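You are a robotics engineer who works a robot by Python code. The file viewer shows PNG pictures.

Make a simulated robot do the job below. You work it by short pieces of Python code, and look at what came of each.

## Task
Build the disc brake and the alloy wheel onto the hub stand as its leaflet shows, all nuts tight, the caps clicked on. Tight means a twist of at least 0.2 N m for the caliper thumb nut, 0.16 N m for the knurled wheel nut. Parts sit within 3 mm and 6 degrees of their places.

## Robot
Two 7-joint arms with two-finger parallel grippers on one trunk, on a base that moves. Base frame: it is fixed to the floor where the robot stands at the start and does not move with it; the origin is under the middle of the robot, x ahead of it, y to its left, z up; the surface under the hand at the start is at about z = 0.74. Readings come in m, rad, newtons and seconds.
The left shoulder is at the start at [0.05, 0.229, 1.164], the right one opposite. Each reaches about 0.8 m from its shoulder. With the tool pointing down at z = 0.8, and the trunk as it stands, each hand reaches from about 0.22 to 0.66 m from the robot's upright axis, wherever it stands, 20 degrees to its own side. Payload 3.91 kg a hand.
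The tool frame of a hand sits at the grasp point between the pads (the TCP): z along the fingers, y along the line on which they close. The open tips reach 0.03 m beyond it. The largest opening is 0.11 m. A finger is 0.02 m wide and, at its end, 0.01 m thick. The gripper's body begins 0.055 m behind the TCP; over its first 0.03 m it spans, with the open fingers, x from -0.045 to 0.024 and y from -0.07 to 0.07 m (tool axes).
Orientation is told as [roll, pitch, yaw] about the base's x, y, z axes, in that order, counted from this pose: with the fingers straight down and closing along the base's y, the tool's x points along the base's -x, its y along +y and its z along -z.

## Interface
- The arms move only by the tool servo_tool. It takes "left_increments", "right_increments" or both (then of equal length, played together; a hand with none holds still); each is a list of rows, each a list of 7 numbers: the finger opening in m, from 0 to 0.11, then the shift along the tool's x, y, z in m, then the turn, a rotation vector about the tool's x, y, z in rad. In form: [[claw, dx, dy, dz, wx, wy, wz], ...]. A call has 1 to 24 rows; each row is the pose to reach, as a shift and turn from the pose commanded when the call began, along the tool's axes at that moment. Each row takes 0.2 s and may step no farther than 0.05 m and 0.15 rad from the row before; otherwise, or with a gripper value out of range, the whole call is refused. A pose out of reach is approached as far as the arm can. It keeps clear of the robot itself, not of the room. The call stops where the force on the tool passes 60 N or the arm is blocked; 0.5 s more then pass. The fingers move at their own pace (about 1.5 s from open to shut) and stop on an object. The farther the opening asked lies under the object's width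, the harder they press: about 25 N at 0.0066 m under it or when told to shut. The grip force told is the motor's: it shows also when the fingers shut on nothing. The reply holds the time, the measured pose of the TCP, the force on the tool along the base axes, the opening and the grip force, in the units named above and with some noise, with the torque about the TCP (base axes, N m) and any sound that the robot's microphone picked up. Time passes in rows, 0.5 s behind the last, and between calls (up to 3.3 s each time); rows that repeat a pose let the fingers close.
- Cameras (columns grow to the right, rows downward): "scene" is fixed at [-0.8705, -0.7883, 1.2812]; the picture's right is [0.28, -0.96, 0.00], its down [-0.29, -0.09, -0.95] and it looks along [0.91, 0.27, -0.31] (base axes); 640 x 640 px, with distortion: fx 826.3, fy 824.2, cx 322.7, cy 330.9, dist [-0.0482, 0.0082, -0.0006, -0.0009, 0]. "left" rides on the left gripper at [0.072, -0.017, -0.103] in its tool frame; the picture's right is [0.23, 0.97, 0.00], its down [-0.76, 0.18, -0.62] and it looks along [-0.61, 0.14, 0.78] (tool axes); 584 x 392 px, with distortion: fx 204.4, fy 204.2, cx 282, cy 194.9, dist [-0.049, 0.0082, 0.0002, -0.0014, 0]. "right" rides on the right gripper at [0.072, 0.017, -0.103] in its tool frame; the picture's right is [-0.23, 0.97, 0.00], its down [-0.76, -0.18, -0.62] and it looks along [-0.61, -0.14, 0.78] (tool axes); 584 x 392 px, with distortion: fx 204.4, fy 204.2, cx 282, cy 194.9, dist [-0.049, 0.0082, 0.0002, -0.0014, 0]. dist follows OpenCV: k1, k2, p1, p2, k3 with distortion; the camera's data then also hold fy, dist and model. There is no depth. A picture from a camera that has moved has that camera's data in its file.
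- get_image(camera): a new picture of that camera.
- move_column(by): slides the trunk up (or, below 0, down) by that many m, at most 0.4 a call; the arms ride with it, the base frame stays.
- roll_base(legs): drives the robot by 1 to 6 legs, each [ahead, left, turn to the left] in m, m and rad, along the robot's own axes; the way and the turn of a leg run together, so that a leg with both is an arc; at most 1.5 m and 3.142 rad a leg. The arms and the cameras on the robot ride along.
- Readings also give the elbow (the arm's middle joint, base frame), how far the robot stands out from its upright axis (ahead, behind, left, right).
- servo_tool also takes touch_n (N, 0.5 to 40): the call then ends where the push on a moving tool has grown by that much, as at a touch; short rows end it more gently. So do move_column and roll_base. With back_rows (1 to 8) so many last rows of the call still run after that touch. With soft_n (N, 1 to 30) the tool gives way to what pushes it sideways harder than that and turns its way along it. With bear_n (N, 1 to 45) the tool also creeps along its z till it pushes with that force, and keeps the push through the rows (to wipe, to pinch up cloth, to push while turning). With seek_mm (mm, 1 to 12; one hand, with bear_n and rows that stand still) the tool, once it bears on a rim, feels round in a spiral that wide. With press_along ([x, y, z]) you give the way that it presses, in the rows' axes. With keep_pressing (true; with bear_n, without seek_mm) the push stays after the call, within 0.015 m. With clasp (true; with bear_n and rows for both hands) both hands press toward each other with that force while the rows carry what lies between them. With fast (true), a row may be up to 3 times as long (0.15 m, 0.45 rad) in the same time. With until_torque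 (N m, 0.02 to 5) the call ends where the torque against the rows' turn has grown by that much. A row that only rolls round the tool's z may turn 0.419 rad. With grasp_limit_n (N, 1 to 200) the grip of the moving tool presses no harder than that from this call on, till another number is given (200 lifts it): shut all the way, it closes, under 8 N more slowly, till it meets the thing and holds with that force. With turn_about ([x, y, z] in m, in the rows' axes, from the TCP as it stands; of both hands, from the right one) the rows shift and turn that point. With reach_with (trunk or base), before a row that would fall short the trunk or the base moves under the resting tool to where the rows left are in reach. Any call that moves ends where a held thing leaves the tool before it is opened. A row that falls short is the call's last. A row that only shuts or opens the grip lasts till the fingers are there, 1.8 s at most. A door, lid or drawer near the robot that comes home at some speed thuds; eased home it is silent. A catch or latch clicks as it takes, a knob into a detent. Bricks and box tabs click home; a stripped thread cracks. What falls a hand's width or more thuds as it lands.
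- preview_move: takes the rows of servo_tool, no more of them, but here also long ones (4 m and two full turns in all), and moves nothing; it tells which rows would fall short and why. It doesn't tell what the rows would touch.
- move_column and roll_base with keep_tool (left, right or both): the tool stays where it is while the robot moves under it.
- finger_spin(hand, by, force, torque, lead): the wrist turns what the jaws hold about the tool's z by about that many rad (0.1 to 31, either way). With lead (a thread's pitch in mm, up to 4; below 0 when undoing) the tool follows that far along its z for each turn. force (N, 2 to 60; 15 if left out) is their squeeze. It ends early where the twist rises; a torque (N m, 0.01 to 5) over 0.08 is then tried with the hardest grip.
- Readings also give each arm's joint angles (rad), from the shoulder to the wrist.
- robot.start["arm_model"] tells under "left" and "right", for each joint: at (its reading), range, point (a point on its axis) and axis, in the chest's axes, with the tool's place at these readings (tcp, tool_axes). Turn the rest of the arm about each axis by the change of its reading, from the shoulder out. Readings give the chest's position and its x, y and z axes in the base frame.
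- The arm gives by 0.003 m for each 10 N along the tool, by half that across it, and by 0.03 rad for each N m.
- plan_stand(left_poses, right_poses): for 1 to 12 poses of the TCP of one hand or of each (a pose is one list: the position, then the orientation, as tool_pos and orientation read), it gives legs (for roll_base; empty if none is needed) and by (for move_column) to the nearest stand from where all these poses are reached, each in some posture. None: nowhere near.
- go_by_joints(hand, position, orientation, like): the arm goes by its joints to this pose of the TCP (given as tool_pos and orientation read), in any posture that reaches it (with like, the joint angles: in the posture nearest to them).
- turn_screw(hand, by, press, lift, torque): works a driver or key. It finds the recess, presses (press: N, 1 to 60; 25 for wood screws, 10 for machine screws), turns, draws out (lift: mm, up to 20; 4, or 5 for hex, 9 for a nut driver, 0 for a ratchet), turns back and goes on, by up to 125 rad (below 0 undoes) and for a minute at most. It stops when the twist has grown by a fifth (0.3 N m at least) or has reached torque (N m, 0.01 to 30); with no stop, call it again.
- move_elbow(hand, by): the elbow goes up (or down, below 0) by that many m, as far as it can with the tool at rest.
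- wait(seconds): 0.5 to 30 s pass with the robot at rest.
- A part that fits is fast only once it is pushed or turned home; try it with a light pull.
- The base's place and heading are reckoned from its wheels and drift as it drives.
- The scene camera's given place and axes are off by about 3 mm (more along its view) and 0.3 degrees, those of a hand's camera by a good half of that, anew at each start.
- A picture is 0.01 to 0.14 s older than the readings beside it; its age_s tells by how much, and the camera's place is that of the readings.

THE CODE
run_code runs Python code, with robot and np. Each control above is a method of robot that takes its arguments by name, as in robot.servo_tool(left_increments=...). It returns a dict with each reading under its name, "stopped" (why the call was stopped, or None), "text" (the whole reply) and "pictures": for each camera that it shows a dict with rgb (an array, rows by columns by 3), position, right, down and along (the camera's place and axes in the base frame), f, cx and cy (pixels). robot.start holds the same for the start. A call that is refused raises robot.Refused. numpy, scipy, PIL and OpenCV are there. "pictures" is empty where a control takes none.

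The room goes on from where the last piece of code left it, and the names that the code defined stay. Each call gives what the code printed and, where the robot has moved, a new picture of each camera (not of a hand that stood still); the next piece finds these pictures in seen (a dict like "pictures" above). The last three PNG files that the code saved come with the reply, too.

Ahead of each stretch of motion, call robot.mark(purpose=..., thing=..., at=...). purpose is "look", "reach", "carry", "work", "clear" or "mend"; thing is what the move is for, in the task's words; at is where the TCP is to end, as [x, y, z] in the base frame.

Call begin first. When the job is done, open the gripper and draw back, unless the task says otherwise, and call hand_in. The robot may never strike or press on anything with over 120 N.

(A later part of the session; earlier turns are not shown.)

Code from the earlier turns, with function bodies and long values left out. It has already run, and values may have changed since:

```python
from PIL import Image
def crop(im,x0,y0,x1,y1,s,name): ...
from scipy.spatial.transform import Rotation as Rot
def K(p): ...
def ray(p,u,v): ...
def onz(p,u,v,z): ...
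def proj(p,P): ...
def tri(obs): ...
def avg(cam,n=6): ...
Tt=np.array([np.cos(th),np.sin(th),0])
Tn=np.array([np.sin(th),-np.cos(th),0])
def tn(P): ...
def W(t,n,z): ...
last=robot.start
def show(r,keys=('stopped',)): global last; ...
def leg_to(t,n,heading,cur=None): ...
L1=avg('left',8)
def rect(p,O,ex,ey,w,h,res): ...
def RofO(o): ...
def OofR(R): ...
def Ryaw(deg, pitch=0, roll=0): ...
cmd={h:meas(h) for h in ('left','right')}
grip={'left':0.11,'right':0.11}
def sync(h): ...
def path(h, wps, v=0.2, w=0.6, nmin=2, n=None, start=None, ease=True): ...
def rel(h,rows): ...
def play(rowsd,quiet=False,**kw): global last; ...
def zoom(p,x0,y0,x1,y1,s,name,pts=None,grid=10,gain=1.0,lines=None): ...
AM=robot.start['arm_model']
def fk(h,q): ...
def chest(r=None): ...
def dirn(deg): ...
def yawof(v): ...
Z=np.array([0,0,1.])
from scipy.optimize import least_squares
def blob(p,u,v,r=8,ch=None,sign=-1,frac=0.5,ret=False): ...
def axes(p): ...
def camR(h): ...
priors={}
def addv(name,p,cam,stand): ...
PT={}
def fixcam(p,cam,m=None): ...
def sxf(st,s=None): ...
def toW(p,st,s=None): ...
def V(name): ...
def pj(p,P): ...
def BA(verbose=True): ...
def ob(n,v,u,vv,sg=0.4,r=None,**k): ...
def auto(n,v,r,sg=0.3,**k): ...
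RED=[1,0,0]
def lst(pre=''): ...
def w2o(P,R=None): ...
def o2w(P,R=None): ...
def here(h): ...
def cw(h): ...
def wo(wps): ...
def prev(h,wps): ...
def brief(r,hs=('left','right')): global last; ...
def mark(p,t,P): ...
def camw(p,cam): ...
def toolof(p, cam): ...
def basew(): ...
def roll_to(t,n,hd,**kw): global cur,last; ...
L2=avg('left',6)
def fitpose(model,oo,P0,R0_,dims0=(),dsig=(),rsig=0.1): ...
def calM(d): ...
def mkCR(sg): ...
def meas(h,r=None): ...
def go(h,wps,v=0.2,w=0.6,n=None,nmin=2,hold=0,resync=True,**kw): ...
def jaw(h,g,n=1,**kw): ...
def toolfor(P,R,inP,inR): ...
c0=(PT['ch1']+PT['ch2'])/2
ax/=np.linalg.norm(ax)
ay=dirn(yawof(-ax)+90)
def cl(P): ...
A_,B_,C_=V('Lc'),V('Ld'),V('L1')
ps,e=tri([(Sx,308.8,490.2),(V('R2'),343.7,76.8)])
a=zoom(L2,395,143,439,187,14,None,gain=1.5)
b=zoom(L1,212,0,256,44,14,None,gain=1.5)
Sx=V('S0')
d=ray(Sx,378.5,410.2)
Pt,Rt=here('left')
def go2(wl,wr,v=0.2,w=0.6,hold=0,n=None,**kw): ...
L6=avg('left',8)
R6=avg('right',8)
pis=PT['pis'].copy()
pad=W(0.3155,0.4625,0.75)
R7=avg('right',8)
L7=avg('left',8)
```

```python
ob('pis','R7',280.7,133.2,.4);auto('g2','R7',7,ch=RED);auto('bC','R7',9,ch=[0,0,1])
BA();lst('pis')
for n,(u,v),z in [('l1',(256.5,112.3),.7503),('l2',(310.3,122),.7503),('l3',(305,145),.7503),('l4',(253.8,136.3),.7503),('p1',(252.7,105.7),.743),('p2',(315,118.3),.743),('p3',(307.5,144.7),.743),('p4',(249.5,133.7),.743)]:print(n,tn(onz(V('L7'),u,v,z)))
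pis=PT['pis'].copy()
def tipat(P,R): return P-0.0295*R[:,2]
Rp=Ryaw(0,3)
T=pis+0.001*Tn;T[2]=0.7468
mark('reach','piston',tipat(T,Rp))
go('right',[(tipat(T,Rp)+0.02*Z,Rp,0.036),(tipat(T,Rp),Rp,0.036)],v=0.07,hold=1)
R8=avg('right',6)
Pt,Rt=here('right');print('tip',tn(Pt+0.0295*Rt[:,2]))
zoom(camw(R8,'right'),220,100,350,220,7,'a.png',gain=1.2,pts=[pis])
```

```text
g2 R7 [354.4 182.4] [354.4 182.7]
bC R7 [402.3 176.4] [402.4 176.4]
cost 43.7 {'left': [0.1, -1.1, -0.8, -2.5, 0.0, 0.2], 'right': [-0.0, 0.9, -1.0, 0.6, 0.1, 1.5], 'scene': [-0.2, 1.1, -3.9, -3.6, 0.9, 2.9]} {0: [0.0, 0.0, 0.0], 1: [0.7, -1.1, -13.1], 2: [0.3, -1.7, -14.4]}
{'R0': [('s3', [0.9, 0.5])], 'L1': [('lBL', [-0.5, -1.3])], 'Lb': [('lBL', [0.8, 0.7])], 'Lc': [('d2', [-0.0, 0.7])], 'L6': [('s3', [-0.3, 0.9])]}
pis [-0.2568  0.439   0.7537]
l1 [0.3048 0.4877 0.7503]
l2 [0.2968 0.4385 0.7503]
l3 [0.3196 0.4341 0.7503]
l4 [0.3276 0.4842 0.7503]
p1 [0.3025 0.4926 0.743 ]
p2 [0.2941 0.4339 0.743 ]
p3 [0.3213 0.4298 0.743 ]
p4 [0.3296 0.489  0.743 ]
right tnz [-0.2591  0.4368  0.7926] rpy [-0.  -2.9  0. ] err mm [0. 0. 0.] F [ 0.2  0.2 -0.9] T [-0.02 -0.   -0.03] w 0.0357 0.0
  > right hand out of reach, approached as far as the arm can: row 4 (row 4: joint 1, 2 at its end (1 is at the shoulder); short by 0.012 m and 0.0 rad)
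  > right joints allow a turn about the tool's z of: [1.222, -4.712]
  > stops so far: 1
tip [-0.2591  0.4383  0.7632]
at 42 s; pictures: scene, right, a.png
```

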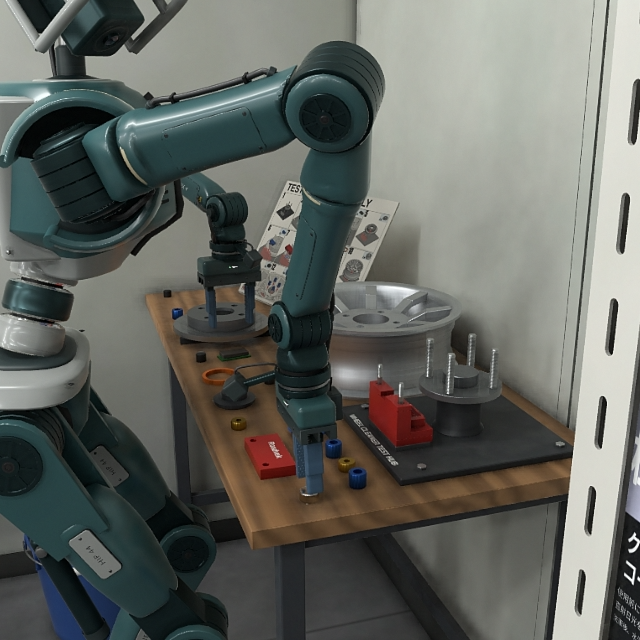

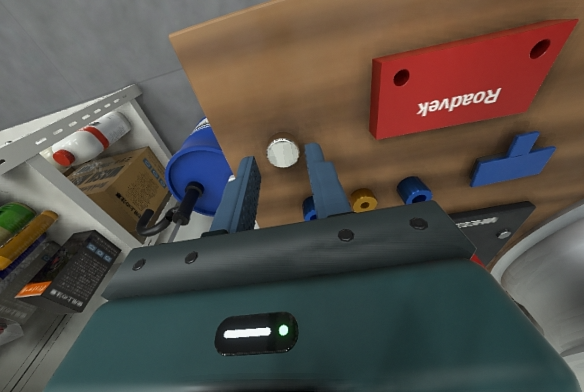

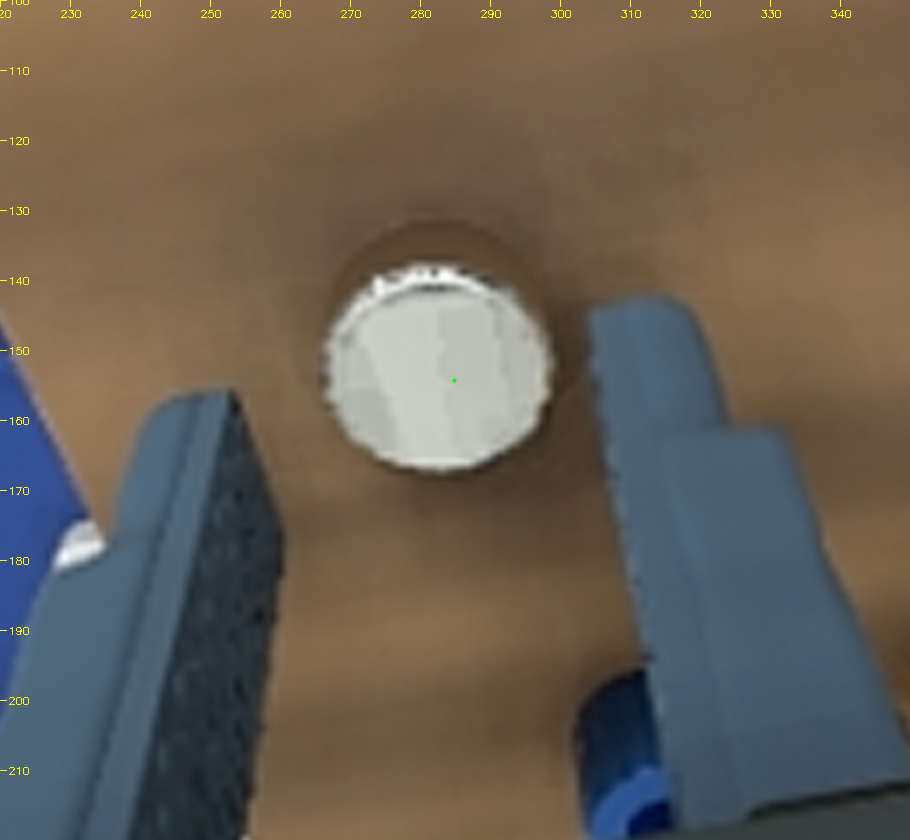

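```python
print(last['right_joint angles'],last['left_joint angles'],last['chest position'])
def chestw():
    c,A=chest();return o2w(c,A)
def fkw(h,q):
    c,A=chestw();P,R,pts,axs=fk(h,q);return c+A@P,A@R,pts@A.T+c
def ik(h,P,R,q0,wq=0.002):
    lo,hi=np.array(AM[h]['range']).T;q0=np.clip(q0,lo+1e-3,hi-1e-3)
    def f(q):
        a,b,_=fkw(h,q);return np.concatenate([a-P,0.3*Rot.from_matrix(R.T@b).as_rotvec(),wq*(q-q0)])
    s=least_squares(f,q0,bounds=(lo,hi));return s.x,np.linalg.norm(s.fun[:6])
qn=np.array(last['right_joint angles'])
Pt,Rt=here('right')
for zz in(0.80,0.88,0.96):
    P=np.array([Pt[0],Pt[1],zz]);qs,e=ik('right',P,Rt,qn);print('start',zz,qs,round(e,4))
    for seed in([0.5,1.0,0.3,2.0,1.5,-1.5,1.0],[0.5,1.0,0.3,2.0,-1.5,1.5,-2],[0.5,1.0,-0.3,2.0,1.5,-1.5,1.0],[0.5,1.0,1,2.0,1.5,-1.5,1.0]):
        q,e=ik('right',P,Rt,np.array(seed));print('  ',q,round(e,4),tn(fkw('right',q)[2][3]))
r=robot.preview_move(right_increments=rel('right',wo([(tipat(T,Rp),Rp,0.036)])));print(r['text'])
```

```text
[-1.164, 2.562, 0.213, 2.246, 0.873, -0.518, 1.758] [1.03, 1.482, -1.618, 2.368, -2.049, 1.211, -0.38] [0.1176, -0.1216, 1.1651]
start 0.8 [-1.1336  2.5644  0.1937  2.2608  0.8863 -0.5078  1.7451] 0.0
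   [ 0.06    0.9544 -0.5437  2.2606  0.7846 -1.6163  0.7469] 0.0 [-0.453   0.1977  0.9788]
   [ 0.0852  0.9773 -0.5782  2.2606 -2.3442  1.5966 -2.375 ] 0.0 [-0.4572  0.2012  0.9847]
   [ 0.2085  1.061  -0.7372  2.2606  0.8436 -1.517   0.8406] 0.0 [-0.472   0.2158  1.0087]
   [-0.0366  0.8361 -0.4005  2.2607  0.7159 -1.7095  0.6466] 0.0 [-0.4291  0.1823  0.951 ]
start 0.88 [-0.7885  2.5656  0.1235  2.4045  1.279  -0.4881  1.4303] 0.0
   [ 0.2027  1.0076 -0.4501  2.4043  1.0056 -1.8077  0.8343] 0.0 [-0.4659  0.2206  0.9994]
   [ 0.2236  1.0295 -0.4784  2.4043 -2.1242  1.7864 -2.2935] 0.0 [-0.4695  0.2223  1.0056]
   [ 0.3377  1.118  -0.6234  2.4042  1.0635 -1.6943  0.9028] 0.0 [-0.4831  0.2302  1.0326]
   [ 0.1223  0.8944 -0.3321  2.4043  0.9411 -1.9118  0.7604] 0.0 [-0.4452  0.2133  0.9697]
start 0.96 [-0.5006  2.2681  0.2593  2.4684  1.6733 -0.8738  1.0448] 0.0001
   [ 0.4488  1.0118 -0.3799  2.4682  1.2942 -2.0071  0.9501] 0.0 [-0.4712  0.2586  1.0194]
   [ 0.4576  1.0231 -0.3922  2.4682 -1.8419  1.9951 -2.1876] 0.0 [-0.473   0.2584  1.0226]
   [ 0.5514  1.1156 -0.5152  2.4681  1.3422 -1.8927  0.9819] 0.0 [-0.4863  0.2572  1.0506]
   [ 0.4485  1.0118 -0.3796  2.4682  1.2942 -2.0071  0.95  ] 0.0001 [-0.4712  0.2586  1.0193]
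right hand would fall short: row 1 (row 1: joint 1, 2 at its end (1 is at the shoulder); short by 0.016 m and 0.0 rad; another posture of the arm reaches the last pose; with reach_with the robot looks for a place from which the rows are in reach)
at 42 s; pictures: scene
```

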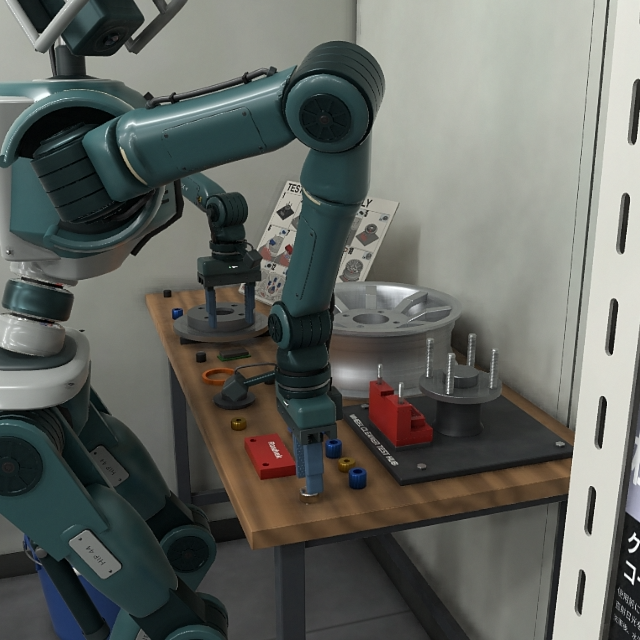

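```python
def track(h,qa,qb,n=9):
    for s in np.linspace(0,1,n):
        P,R,pts=fkw(h,qa+(qb-qa)*s);print('  ',tn(P),'tip',round((P+0.03*R[:,2])[2],3),'z',tn(R[:,2]).round(2),'elb',tn(pts[3]).round(2))
Pe=np.array([Pt[0],Pt[1],0.85])
for seed in([0.5,1.0,-0.3,2.0,1.5,-1.5,1.0],[0.7,1.2,-1.0,2.3,1.1,-1.4,1.1]):
    qb,e=ik('right',Pe,Rt,np.array(seed));print(qb,e)
    qa,e=ik('right',np.array([Pt[0],Pt[1],0.86]),Rt,qn);print(qa,e);track('right',qa,qb)
```

```text
[ 0.2807  1.1025 -0.6678  2.3587  0.9731 -1.6257  0.8787] 1.684726757272921e-05
[-0.8773  2.5656  0.1377  2.3753  1.158  -0.4883  1.5315] 3.0068627801089144e-05
   [-0.2591  0.4368  0.86  ] tip 0.83 z [-0.    0.05 -1.  ] elb [-0.39  0.39  1.32]
   [-0.315   0.4472  0.8782] tip 0.849 z [-0.1   0.12 -0.99] elb [-0.43  0.34  1.32]
   [-0.3564  0.4429  0.8882] tip 0.859 z [-0.17  0.15 -0.97] elb [-0.47  0.29  1.3 ]
   [-0.3801  0.4314  0.888 ] tip 0.859 z [-0.2   0.15 -0.97] elb [-0.49  0.24  1.27]
   [-0.385   0.4201  0.8792] tip 0.85 z [-0.19  0.12 -0.97] elb [-0.51  0.2   1.23]
   [-0.3722  0.4141  0.8661] tip 0.837 z [-0.16  0.1  -0.98] elb [-0.51  0.18  1.18]
   [-0.3443  0.4155  0.8539] tip 0.824 z [-0.1   0.08 -0.99] elb [-0.51  0.18  1.12]
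   [-0.3052  0.4239  0.8474] tip 0.818 z [-0.05  0.06 -1.  ] elb [-0.5   0.19  1.07]
   [-0.2591  0.4368  0.85  ] tip 0.82 z [-0.    0.05 -1.  ] elb [-0.48  0.22  1.02]
[ 0.6469  1.2241 -1.0906  2.3587  1.0427 -1.4624  0.9816] 2.1287283413914654e-06
[-0.8773  2.5656  0.1377  2.3753  1.158  -0.4883  1.5315] 3.0068627801089144e-05
   [-0.2591  0.4368  0.86  ] tip 0.83 z [-0.    0.05 -1.  ] elb [-0.39  0.39  1.32]
   [-0.3266  0.4466  0.8836] tip 0.854 z [-0.12  0.13 -0.98] elb [-0.43  0.33  1.33]
   [-0.3741  0.4381  0.8967] tip 0.868 z [-0.19  0.15 -0.97] elb [-0.46  0.28  1.32]
   [-0.3985  0.4223  0.8959] tip 0.867 z [-0.21  0.14 -0.97] elb [-0.49  0.23  1.29]
   [-0.3998  0.4093  0.8841] tip 0.855 z [-0.19  0.12 -0.98] elb [-0.5   0.19  1.25]
   [-0.3808  0.4048  0.8677] tip 0.838 z [-0.13  0.1  -0.99] elb [-0.51  0.18  1.2 ]
   [-0.3467  0.4099  0.8537] tip 0.824 z [-0.07  0.07 -0.99] elb [-0.51  0.18  1.15]
   [-0.304   0.4218  0.8471] tip 0.817 z [-0.02  0.06 -1.  ] elb [-0.51  0.21  1.11]
   [-0.2591  0.4368  0.85  ] tip 0.82 z [-0.    0.05 -1.  ] elb [-0.5   0.25  1.07]
at 42 s; pictures: none, as the robot has not moved
```

```python
def byjoints(h,P,R,like):
    global last
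    Po,Ro=w2o(P,R);r=robot.go_by_joints(hand=h,position=[float(x) for x in Po],orientation=[float(x) for x in OofR(Ro)],like=[float(x) for x in like]);last=r;cmd[h]=(Po,Ro);brief(r,[h]);print(r[h+'_joint angles'])
Pe=tipat(T,Rp)+0.05*Z
mark('mend','piston',Pe)
go('right',[(Pt+0.05*Z,Rt,0.036)],v=0.12,quiet=True)
qb,e=ik('right',Pe,Rp,np.array([0.6,1.15,-1.0,2.3,1.0,-1.45,1.0]));print(qb,e)
byjoints('right',Pe,Rp,qb)
prev('right',[(tipat(T,Rp),Rp,0.036),(W(-0.2,0.5,0.92),Rp,0.036),(W(-0.132,0.627,0.9),Rp,0.036),(W(-0.132,0.627,0.81),Rp,0.036)])
R9=avg('right',6);uv=blob(R9,*pj(camw(R9,'right'),pis),20,ch=[0,0,1],sign=1);print(uv,tn(onz(camw(R9,'right'),*uv,0.7535)))
```

```text
[ 0.5501  1.1811 -1.0496  2.3213  0.9715 -1.4521  0.9687] 1.5685414731161793e-06
right tnz [-0.2573  0.4386  0.8245] rpy [-0.2 -3.   0.2] err mm [-0.5  0.1 -1.7] F [-0.4 -0.   0.8] T [-0.    0.04  0.  ] w 0.0357 0.1
  > stops so far: 1
[0.529, 1.173, -1.026, 2.316, 0.965, -1.461, 0.962]
every row is in reach
(np.float64(281.5553009982449), np.float64(133.05531240496893)) [-0.2568  0.4377  0.7535]
at 47 s; pictures: scene, right
```

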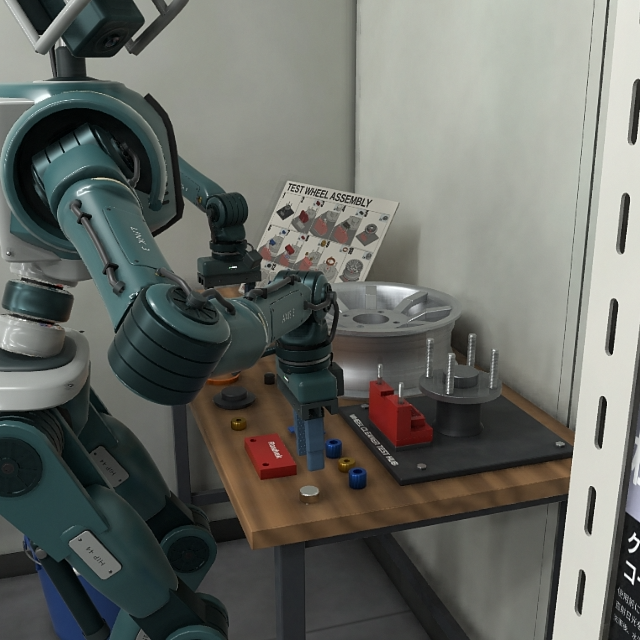

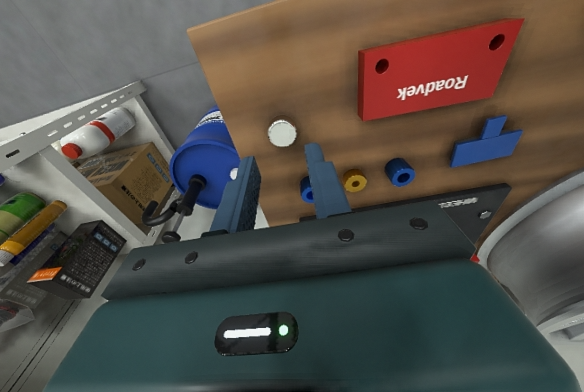

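```python
def psync(h,a):
    P,R=meas(h);P0,R0_=cmd[h];cmd[h]=(P0+a*(P-P0),R0_@Rot.from_rotvec(a*Rot.from_matrix(R0_.T@R).as_rotvec()).as_matrix())
def go(h,wps,v=0.2,w=0.6,n=None,nmin=2,hold=0,a=0.4,check=True,**kw):
    psync(h,a)
    rows=path(h,wo(wps),v,w,n=n,nmin=nmin)
    if check:
        k=max(1,int(np.ceil(len(rows)/12)));t=robot.preview_move(**{h+'_increments':rel(h,rows[::-1][::k][::-1])})['text']
        if 'every row' not in t: raise Exception(t)
    return play({h:rows+[rows[-1]]*hold},**kw)
def go2(wl,wr,v=0.2,w=0.6,hold=0,n=None,a=0.4,check=True,**kw):
    psync('left',a);psync('right',a)
    N=n or max(len(path('left',wo(wl),v,w)),len(path('right',wo(wr),v,w)))
    A=path('left',wo(wl),v,w,n=N);B=path('right',wo(wr),v,w,n=N)
    if check:
        k=max(1,int(np.ceil(N/12)));t=robot.preview_move(left_increments=rel('left',A[::-1][::k][::-1]),right_increments=rel('right',B[::-1][::k][::-1]))['text']
        if 'every row' not in t: raise Exception(t)
    return play({'left':A+[A[-1]]*hold,'right':B+[B[-1]]*hold},**kw)
def tip(h): P,R=here(h);return P+0.0295*R[:,2]
mark('reach','piston',tipat(T,Rp))
go('right',[(tipat(T,Rp),Rp,0.036)],v=0.07,hold=1,a=0)
print('tip',tn(tip('right')))
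```

```text
right tnz [-0.2576  0.4399  0.7748] rpy [-0.  -3.  -0.1] err mm [-0.7  1.4 -1.5] F [ 0.3  0.4 -0.2] T [ 0.02 -0.03  0.01] w 0.0357 0.1
  > right joints allow a turn about the tool's z of: [3.142, -4.014]
  > stops so far: 1
tip [-0.2576  0.4415  0.7453]
at 48 s; pictures: scene, right
```

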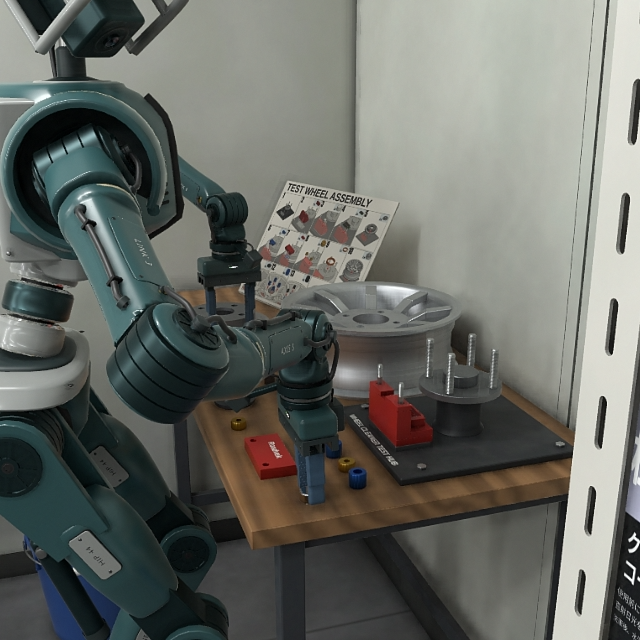

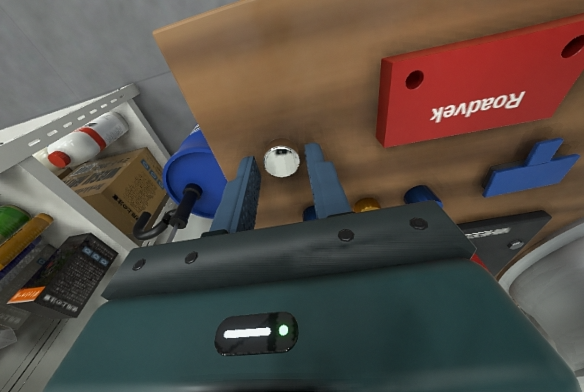

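```python
jaw('right',0.0)
R10=avg('right',6);Pt,Rt=here('right')
zoom(camw(R10,'right'),240,120,330,200,10,'a.png',gain=1.0,pts=[pis])
def circ(C,r,R=np.eye(3),n=40): a=np.linspace(0,2*np.pi,n);return C+r*(np.cos(a)[:,None]*R[:,0]+np.sin(a)[:,None]*R[:,1])
zoom(camw(R10,'right'),240,120,330,200,10,'a.png',lines=[circ(pis,0.0113)],pts=[pis])
```

```text
right tnz [-0.2581  0.4398  0.7749] rpy [-0.  -3.  -0.1] err mm [-1.3  1.3 -1.4] F [ 0.2  1.2 -0.7] T [-0.01 -0.02 -0.01] w 0.0238 24.8
  > left_mean force: [0.03, -0.08, 0.0]
  > right_mean force: [0.16, 0.23, 0.28]
  > right joints allow a turn about the tool's z of: [3.142, -4.014]
  > stops so far: 1
at 49 s; pictures: scene, right, a.png
```

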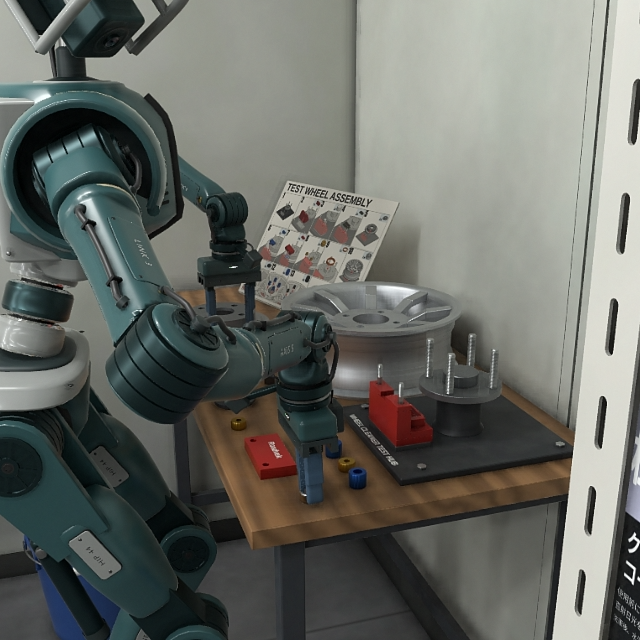

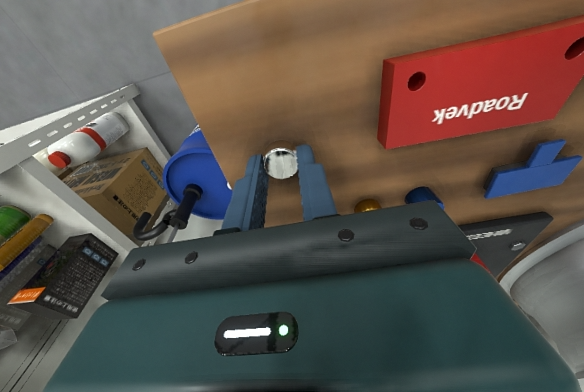

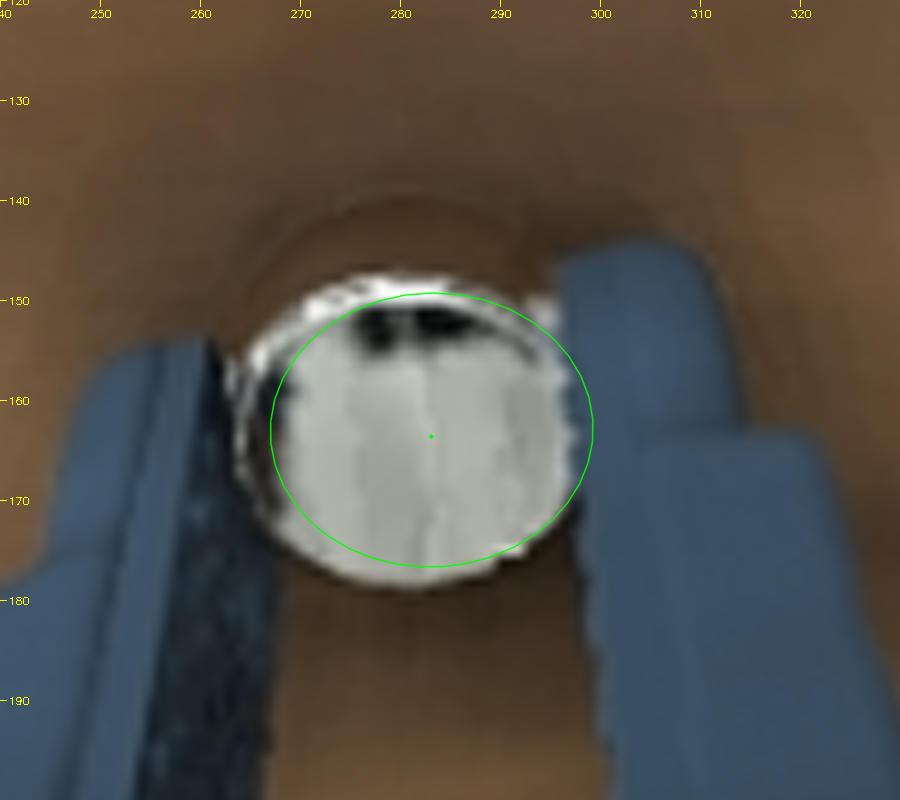

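```python
pin_=Rt.T@(onz(camw(R10,'right'),281.3,164.3,0.7537)-Pt);print(pin_)
bore=W(-0.1325,0.6267,0.7805)
def tfor(P,R,inP): return P-R@inP
Pq=tfor(bore+Z*(0.0137+0.052),Rp,pin_)
mark('carry','piston',tfor(bore+Z*0.008,Rp,pin_))
go('right',[(Pt+0.05*Z,Rp,0),(W(-0.2,0.52,0.9),Rp,0),(W(-0.14,0.605,0.905),Rp,0),(Pq,Rp,0)],v=0.2,hold=1)
R11=avg('right',8);S11=avg('scene',6);addv('R11',R11,'right',2)
zoom(V('R11'),180,90,400,240,6,'a.png',gain=1.3,pts=[PT['p1'],PT['p2'],bore],lines=[circ(bore,0.0127)])
zoom(V('S0')|{'rgb':S11['rgb']},360,290,480,450,6,'b.png',gain=1.3,pts=[bore])
```

```text
[ 0.0016 -0.0001  0.0211]
right tnz [-0.1313  0.6267  0.8662] rpy [-0.  -3.1 -0. ] err mm [ 1.1 -0.6 -1.2] F [-0.4  0.2 -0.6] T [0.01 0.01 0.  ] w 0.0238 24.8
  > right joints allow a turn about the tool's z of: [2.269, -4.014]
  > stops so far: 1
at 51 s; pictures: scene, right, a.png, b.png
```

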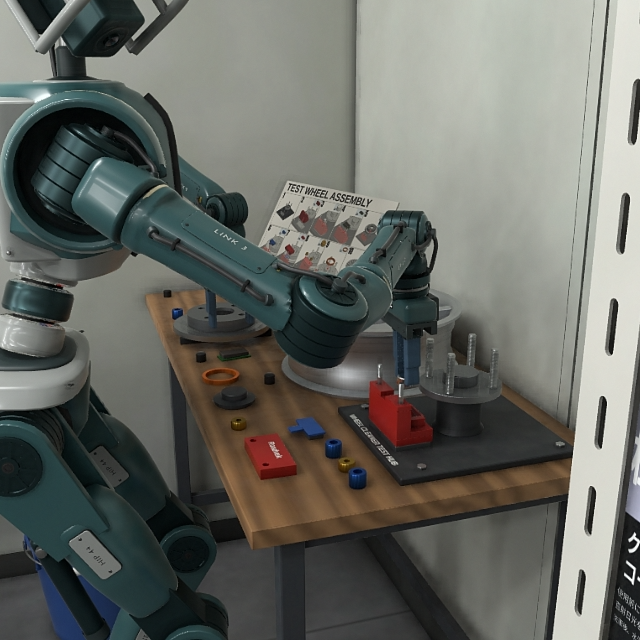

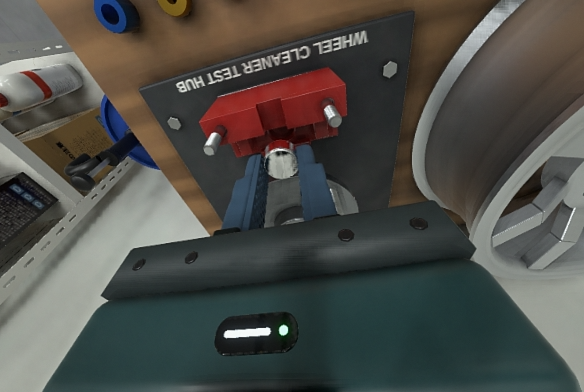

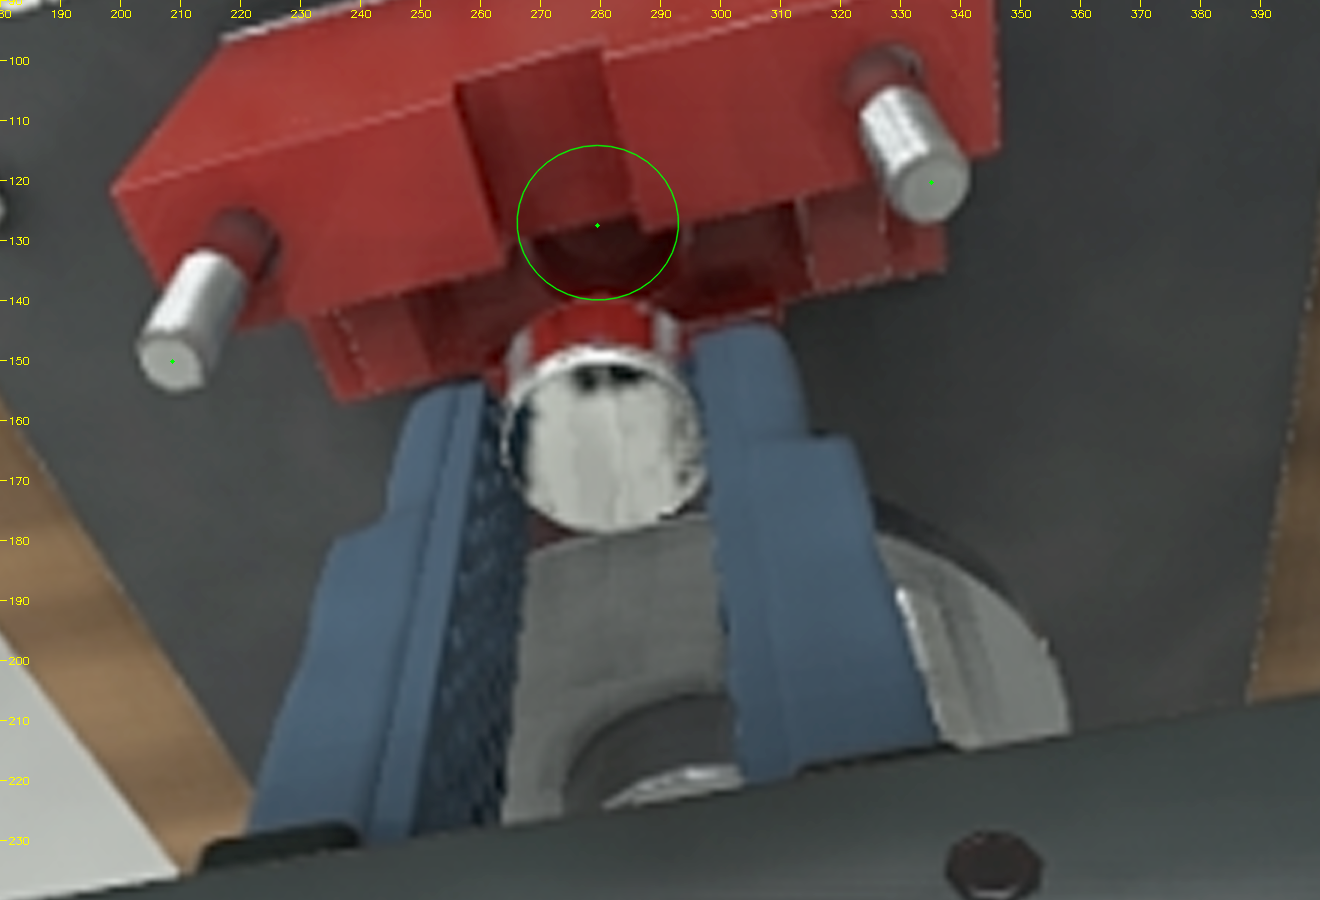

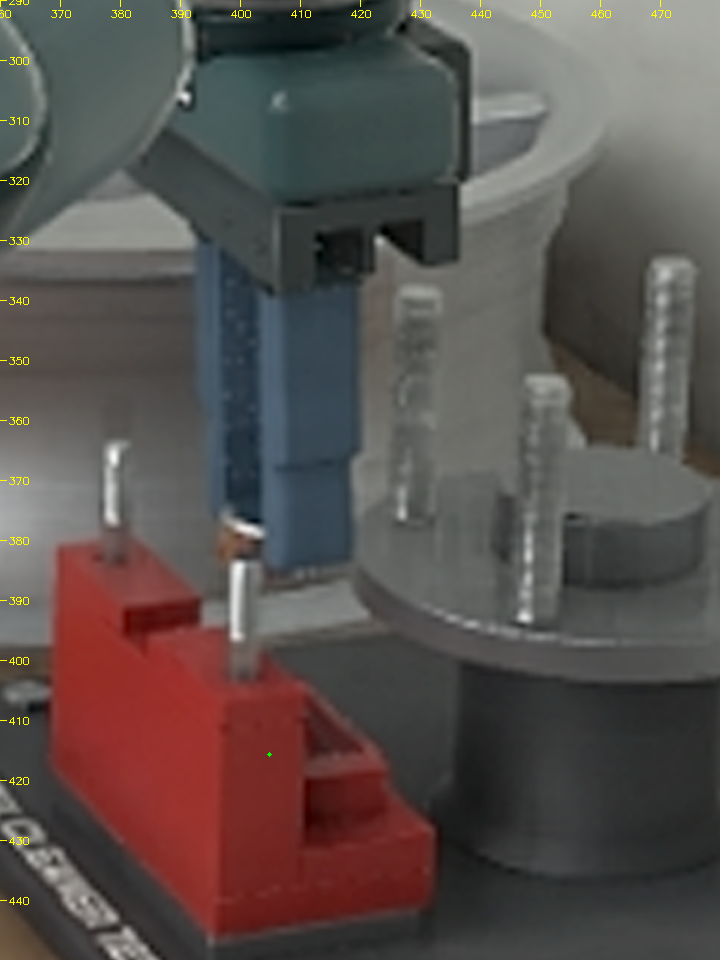

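```python
Rx=V('R11')
for n,u,v,z in[('tb2',199,121.5,.8203),('tf1',346.3,114.5,.8203),('n1',255.8,106,.8203),('n2',281,99.5,.8203),('n3',263.7,134,.8203),('n4',287.5,128.3,.8203),('ribL',248.5,138.3,.792),('ribR',312.5,124,.792),('ribR2',315,139,.792),('shelfR',337.5,135,.7805),('shelfL',237,156.7,.7805),('boreL',268.8,129.5,.7805),('boreR',293.3,128.5,.7805),('boreF',281,140,.7805)]:print(n,tn(onz(Rx,u,v,z)))
Pt,Rt=here('right');print(tn(Pt+Rt@pin_),Rt.T@(onz(Rx,281.2,164,(Pt+Rt@pin_)[2])-Pt))
```

```text
tb2 [-0.1844  0.5914  0.8203]
tf1 [-0.0796  0.6116  0.8203]
n1 [-0.1409  0.591   0.8203]
n2 [-0.1229  0.5909  0.8203]
n3 [-0.1415  0.6122  0.8203]
n4 [-0.123   0.612   0.8203]
ribL [-0.1615  0.6251  0.792 ]
ribR [-0.1024  0.6255  0.792 ]
ribR2 [-0.1021  0.6402  0.792 ]
shelfR [-0.0793  0.6471  0.7805]
shelfL [-0.1832  0.6469  0.7805]
boreL [-0.1429  0.6261  0.7805]
boreR [-0.1201  0.6307  0.7805]
boreF [-0.1342  0.6395  0.7805]
[-0.1314  0.6262  0.845 ] [ 0.0019 -0.0001  0.0211]
at 51 s; pictures: none, as the robot has not moved
```

```python
bore=W(-0.132,0.6268,0.7805)
def ptool(h,inP): P,R=here(h);return P+R@inP
pin_=np.array([0.0018,-0.0001,0.0211])
go('right',[(tfor(bore+Z*(0.0137+0.004),Rp,pin_),Rp,0)],v=0.06,a=0.6,hold=1)
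e=ptool('right',pin_)-bore;print(tn(e))
```

```text
right tnz [-0.1328  0.6278  0.8198] rpy [-0.1 -3.   0.1] err mm [-0.9  0.4  0.5] F [-0.7 -0.1 -0.4] T [-0.01 -0.03 -0.02] w 0.0238 24.9
  > right joints allow a turn about the tool's z of: [2.793, -4.014]
  > stops so far: 1
[-0.001   0.0004  0.0182]
at 53 s; pictures: scene, right
```

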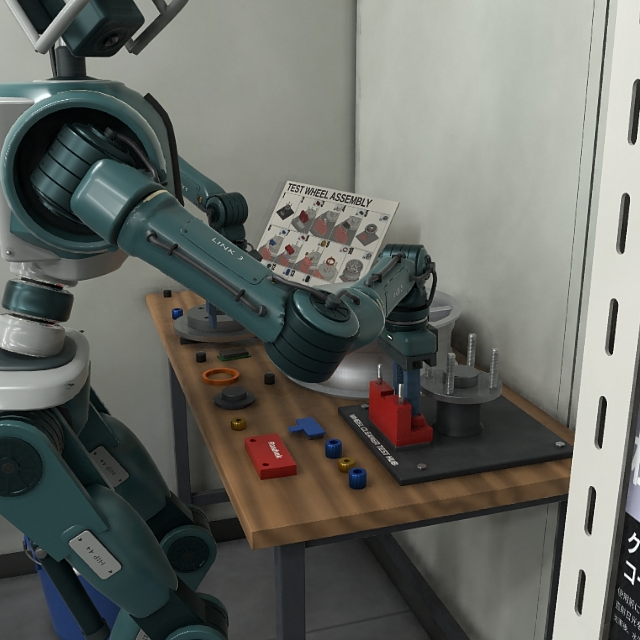

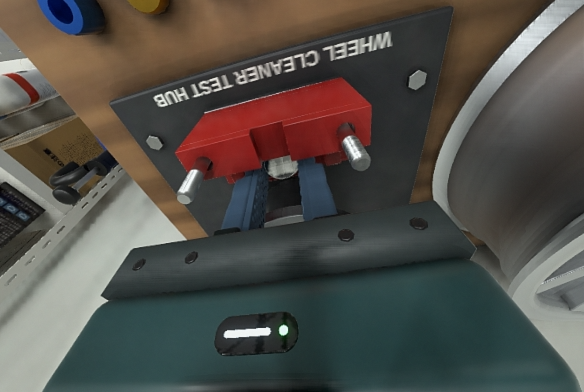

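```python
def nudge(h,dl,v=0.02,g=None,**kw):
    P,R=cw(h);wps=[(P+d,R,grip[h] if g is None else g) for d in dl];return go(h,wps,v=v,a=0,check=False,**kw)
nudge('right',[W(0.0008,-0.0003,-0.002),W(0.0008,-0.0003,-0.011)],v=0.012,touch_n=3)
print(tn(ptool('right',pin_)-bore),tn(tip('right')))
R12=avg('right',6);zoom(R12,240,130,330,210,10,'a.png',gain=1.3)
```

```text
right tnz [-0.1305  0.6281  0.809 ] rpy [ 0.  -3.1 -0. ] err mm [0.6 0.9 0.6] F [-1.   1.8  0.1] T [-0.07  0.03  0.  ] w 0.0238 24.5
  > right joints allow a turn about the tool's z of: [2.793, -4.014]
  > stops so far: 1
[0.0014 0.0006 0.0073] [-0.1305  0.6297  0.7795]
at 54 s; pictures: scene, right, a.png
```

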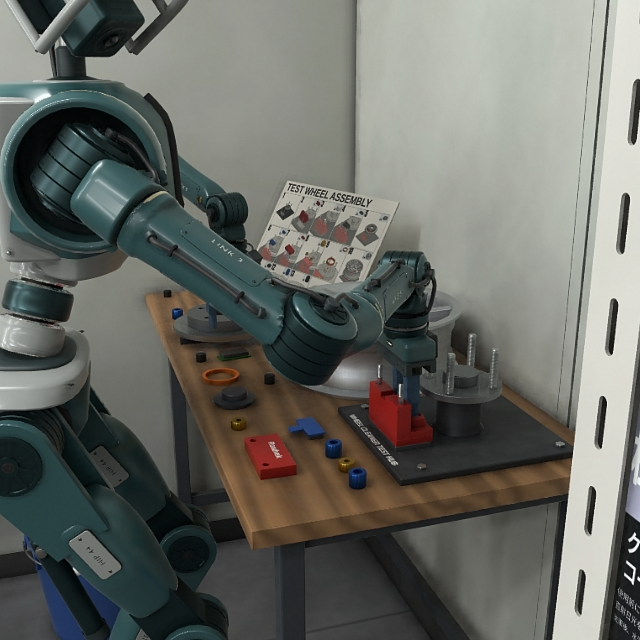

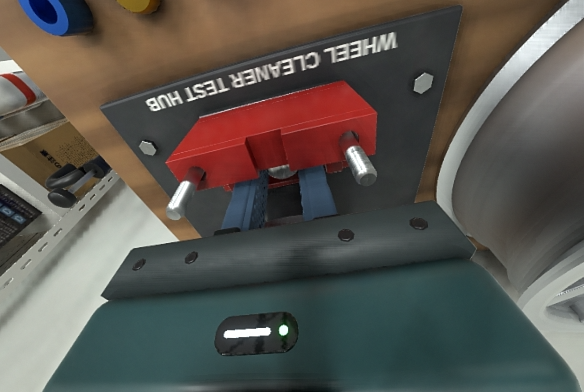

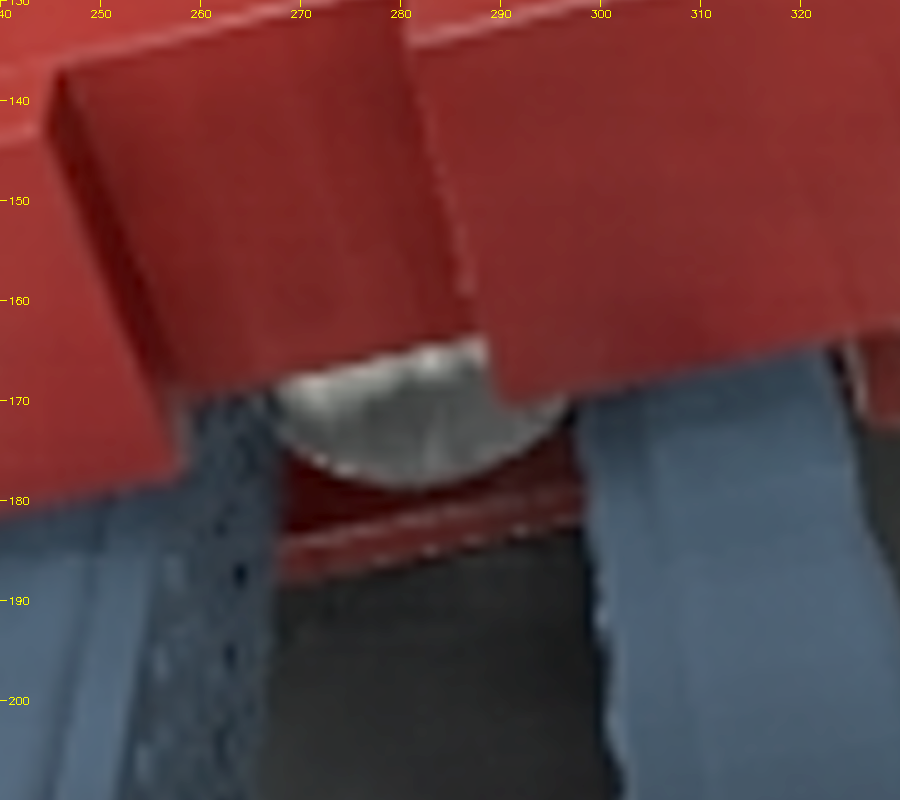

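```python
nudge('right',[W(-0.0005,-0.0003,-0.004)],v=0.01,touch_n=2.5)
print(tn(tip('right')))
Pt,Rt=cw('right')
mark('clear','piston',Pt+0.08*Z)
jaw('right',0.031,quiet=True)
R13=avg('right',6)
go('right',[(Pt+0.085*Z,Rp,0.031)],v=0.1,a=0)
R14=avg('right',8)
a=zoom(R13,245,130,325,210,8,None,gain=1.3);b=zoom(camw(R14,'right'),240,85,320,165,8,None,gain=1.5,lines=[circ(bore+0.0035*Z,0.011)]);Image.fromarray(np.hstack([a,b])).save('a.png')
```

```text
right tnz [-0.1305  0.6281  0.809 ] rpy [ 0. -3. -0.] err mm [0. 0. 0.] F [-0.5 -0.3  0.9] T [-0.02  0.02  0.  ] w 0.0238 25.3
  > right joints allow a turn about the tool's z of: [2.793, -4.014]
  > stops so far: 1
  > stopped in row 2 (right hand): the force on the tool changed by as much as was asked; the commanded pose now lies on the row's line, as far along as the tool got
STOPPED stopped in row 2 (right hand): the force on the tool changed by as much as was asked; the commanded pose now lies on the row's line, as far along as the tool got
[-0.1305  0.6297  0.7795]
right tnz [-0.1339  0.6263  0.8932] rpy [-0.1 -3.  -0. ] err mm [-3.5 -1.7 -0.8] F [-0.3  0.6 -1.4] T [-0.01  0.01 -0.01] w 0.0308 0.1
  > right joints allow a turn about the tool's z of: [2.269, -4.014]
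  > stops so far: 1
at 57 s; pictures: scene, right, a.png
```

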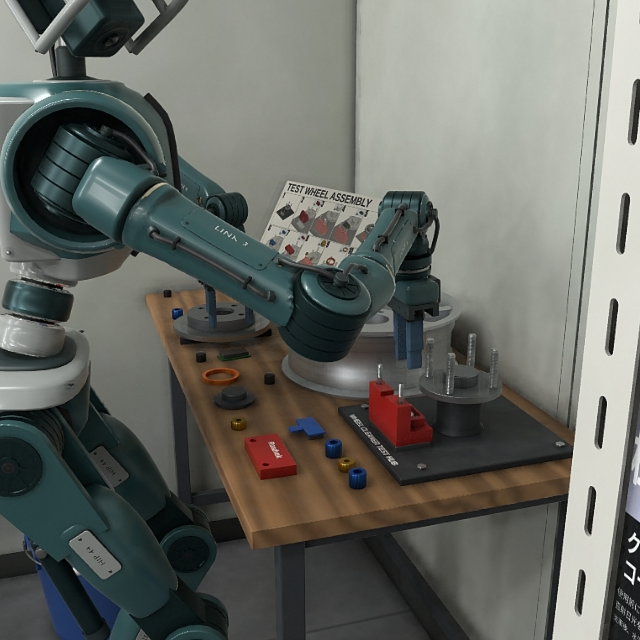

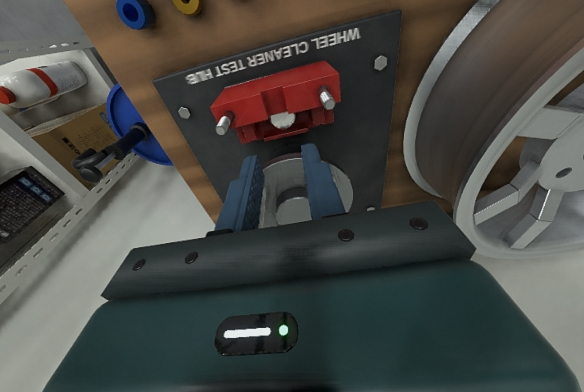

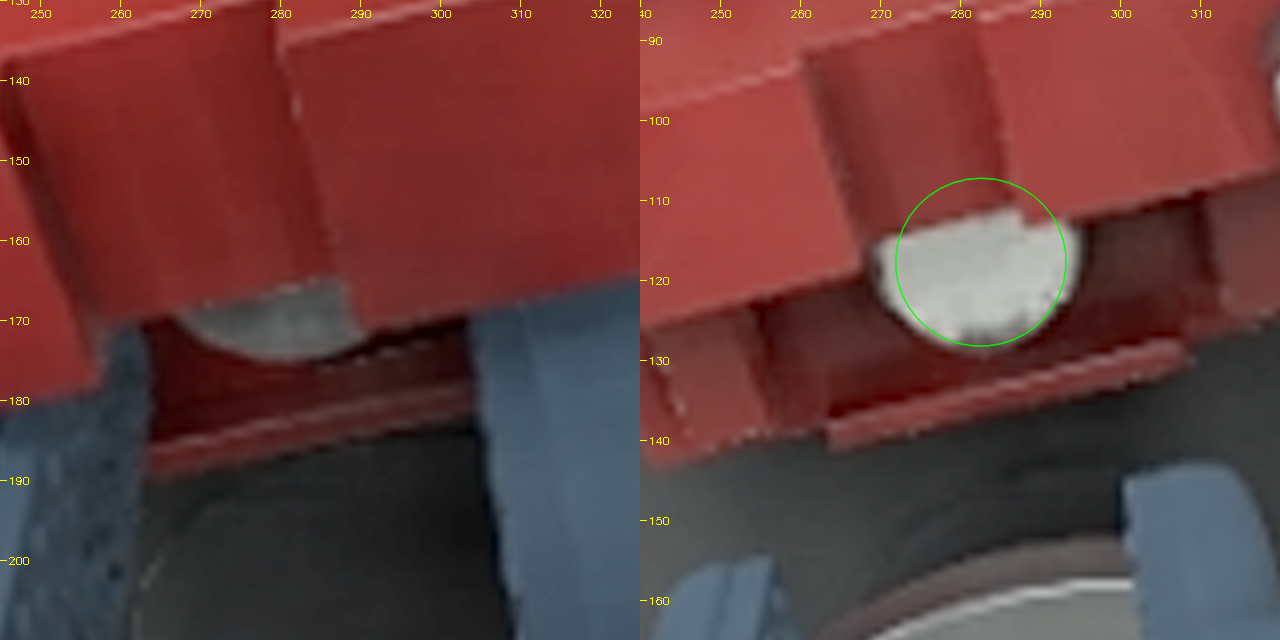

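```python
pad=W(0.3121,0.4612,0.7503);Rg=Ryaw(98.8)
T=pad.copy();T[2]=0.7462
mark('reach','inner pad',tipat(T,Rg))
go2([(tipat(T,Rg)+0.03*Z,Rg,0.062),(tipat(T,Rg)+0.006*Z,Rg,0.062)],[(W(-0.17,0.59,0.95),Ryaw(10,5),0.045),(W(-0.32,0.54,0.96),Ryaw(40,15),0.045)],v=0.2,hold=1)
print(tn(tip('left')-T))
L8=avg('left',8);Lx=camw(L8,'left')
def rectl(C,R,a,b): return [C+R[:,0]*x*a+R[:,1]*y*b for x,y in[(1,1),(1,-1),(-1,-1),(-1,1),(1,1)]]
zoom(Lx,220,110,350,210,9,'a.png',gain=1.4,lines=[rectl(pad,Rg,0.0115,0.025),rectl(pad-0.0073*Z,Rg,0.0138,0.0298)])
```

```text
left tnz [0.3119 0.4592 0.7819] rpy [-0.   0.  98.9] err mm [-0.3 -2.   0.2] F [-0.4  0.4  0.1] T [-0.01 -0.02  0.01] w 0.0617 0.0
right tnz [-0.32    0.5406  0.9618] rpy [ -0.1 -14.8  40.2] err mm [-0.   0.6  1.8] F [ 0.1 -0.3 -0.6] T [-0.03  0.02  0.03] w 0.0443 0.1
  > left joints allow a turn about the tool's z of: [2.793, -3.316]
  > right joints allow a turn about the tool's z of: [2.967, -2.793]
  > stops so far: 1
[-0.0002 -0.0019  0.0062]
at 59 s; pictures: scene, right, left, a.png
```

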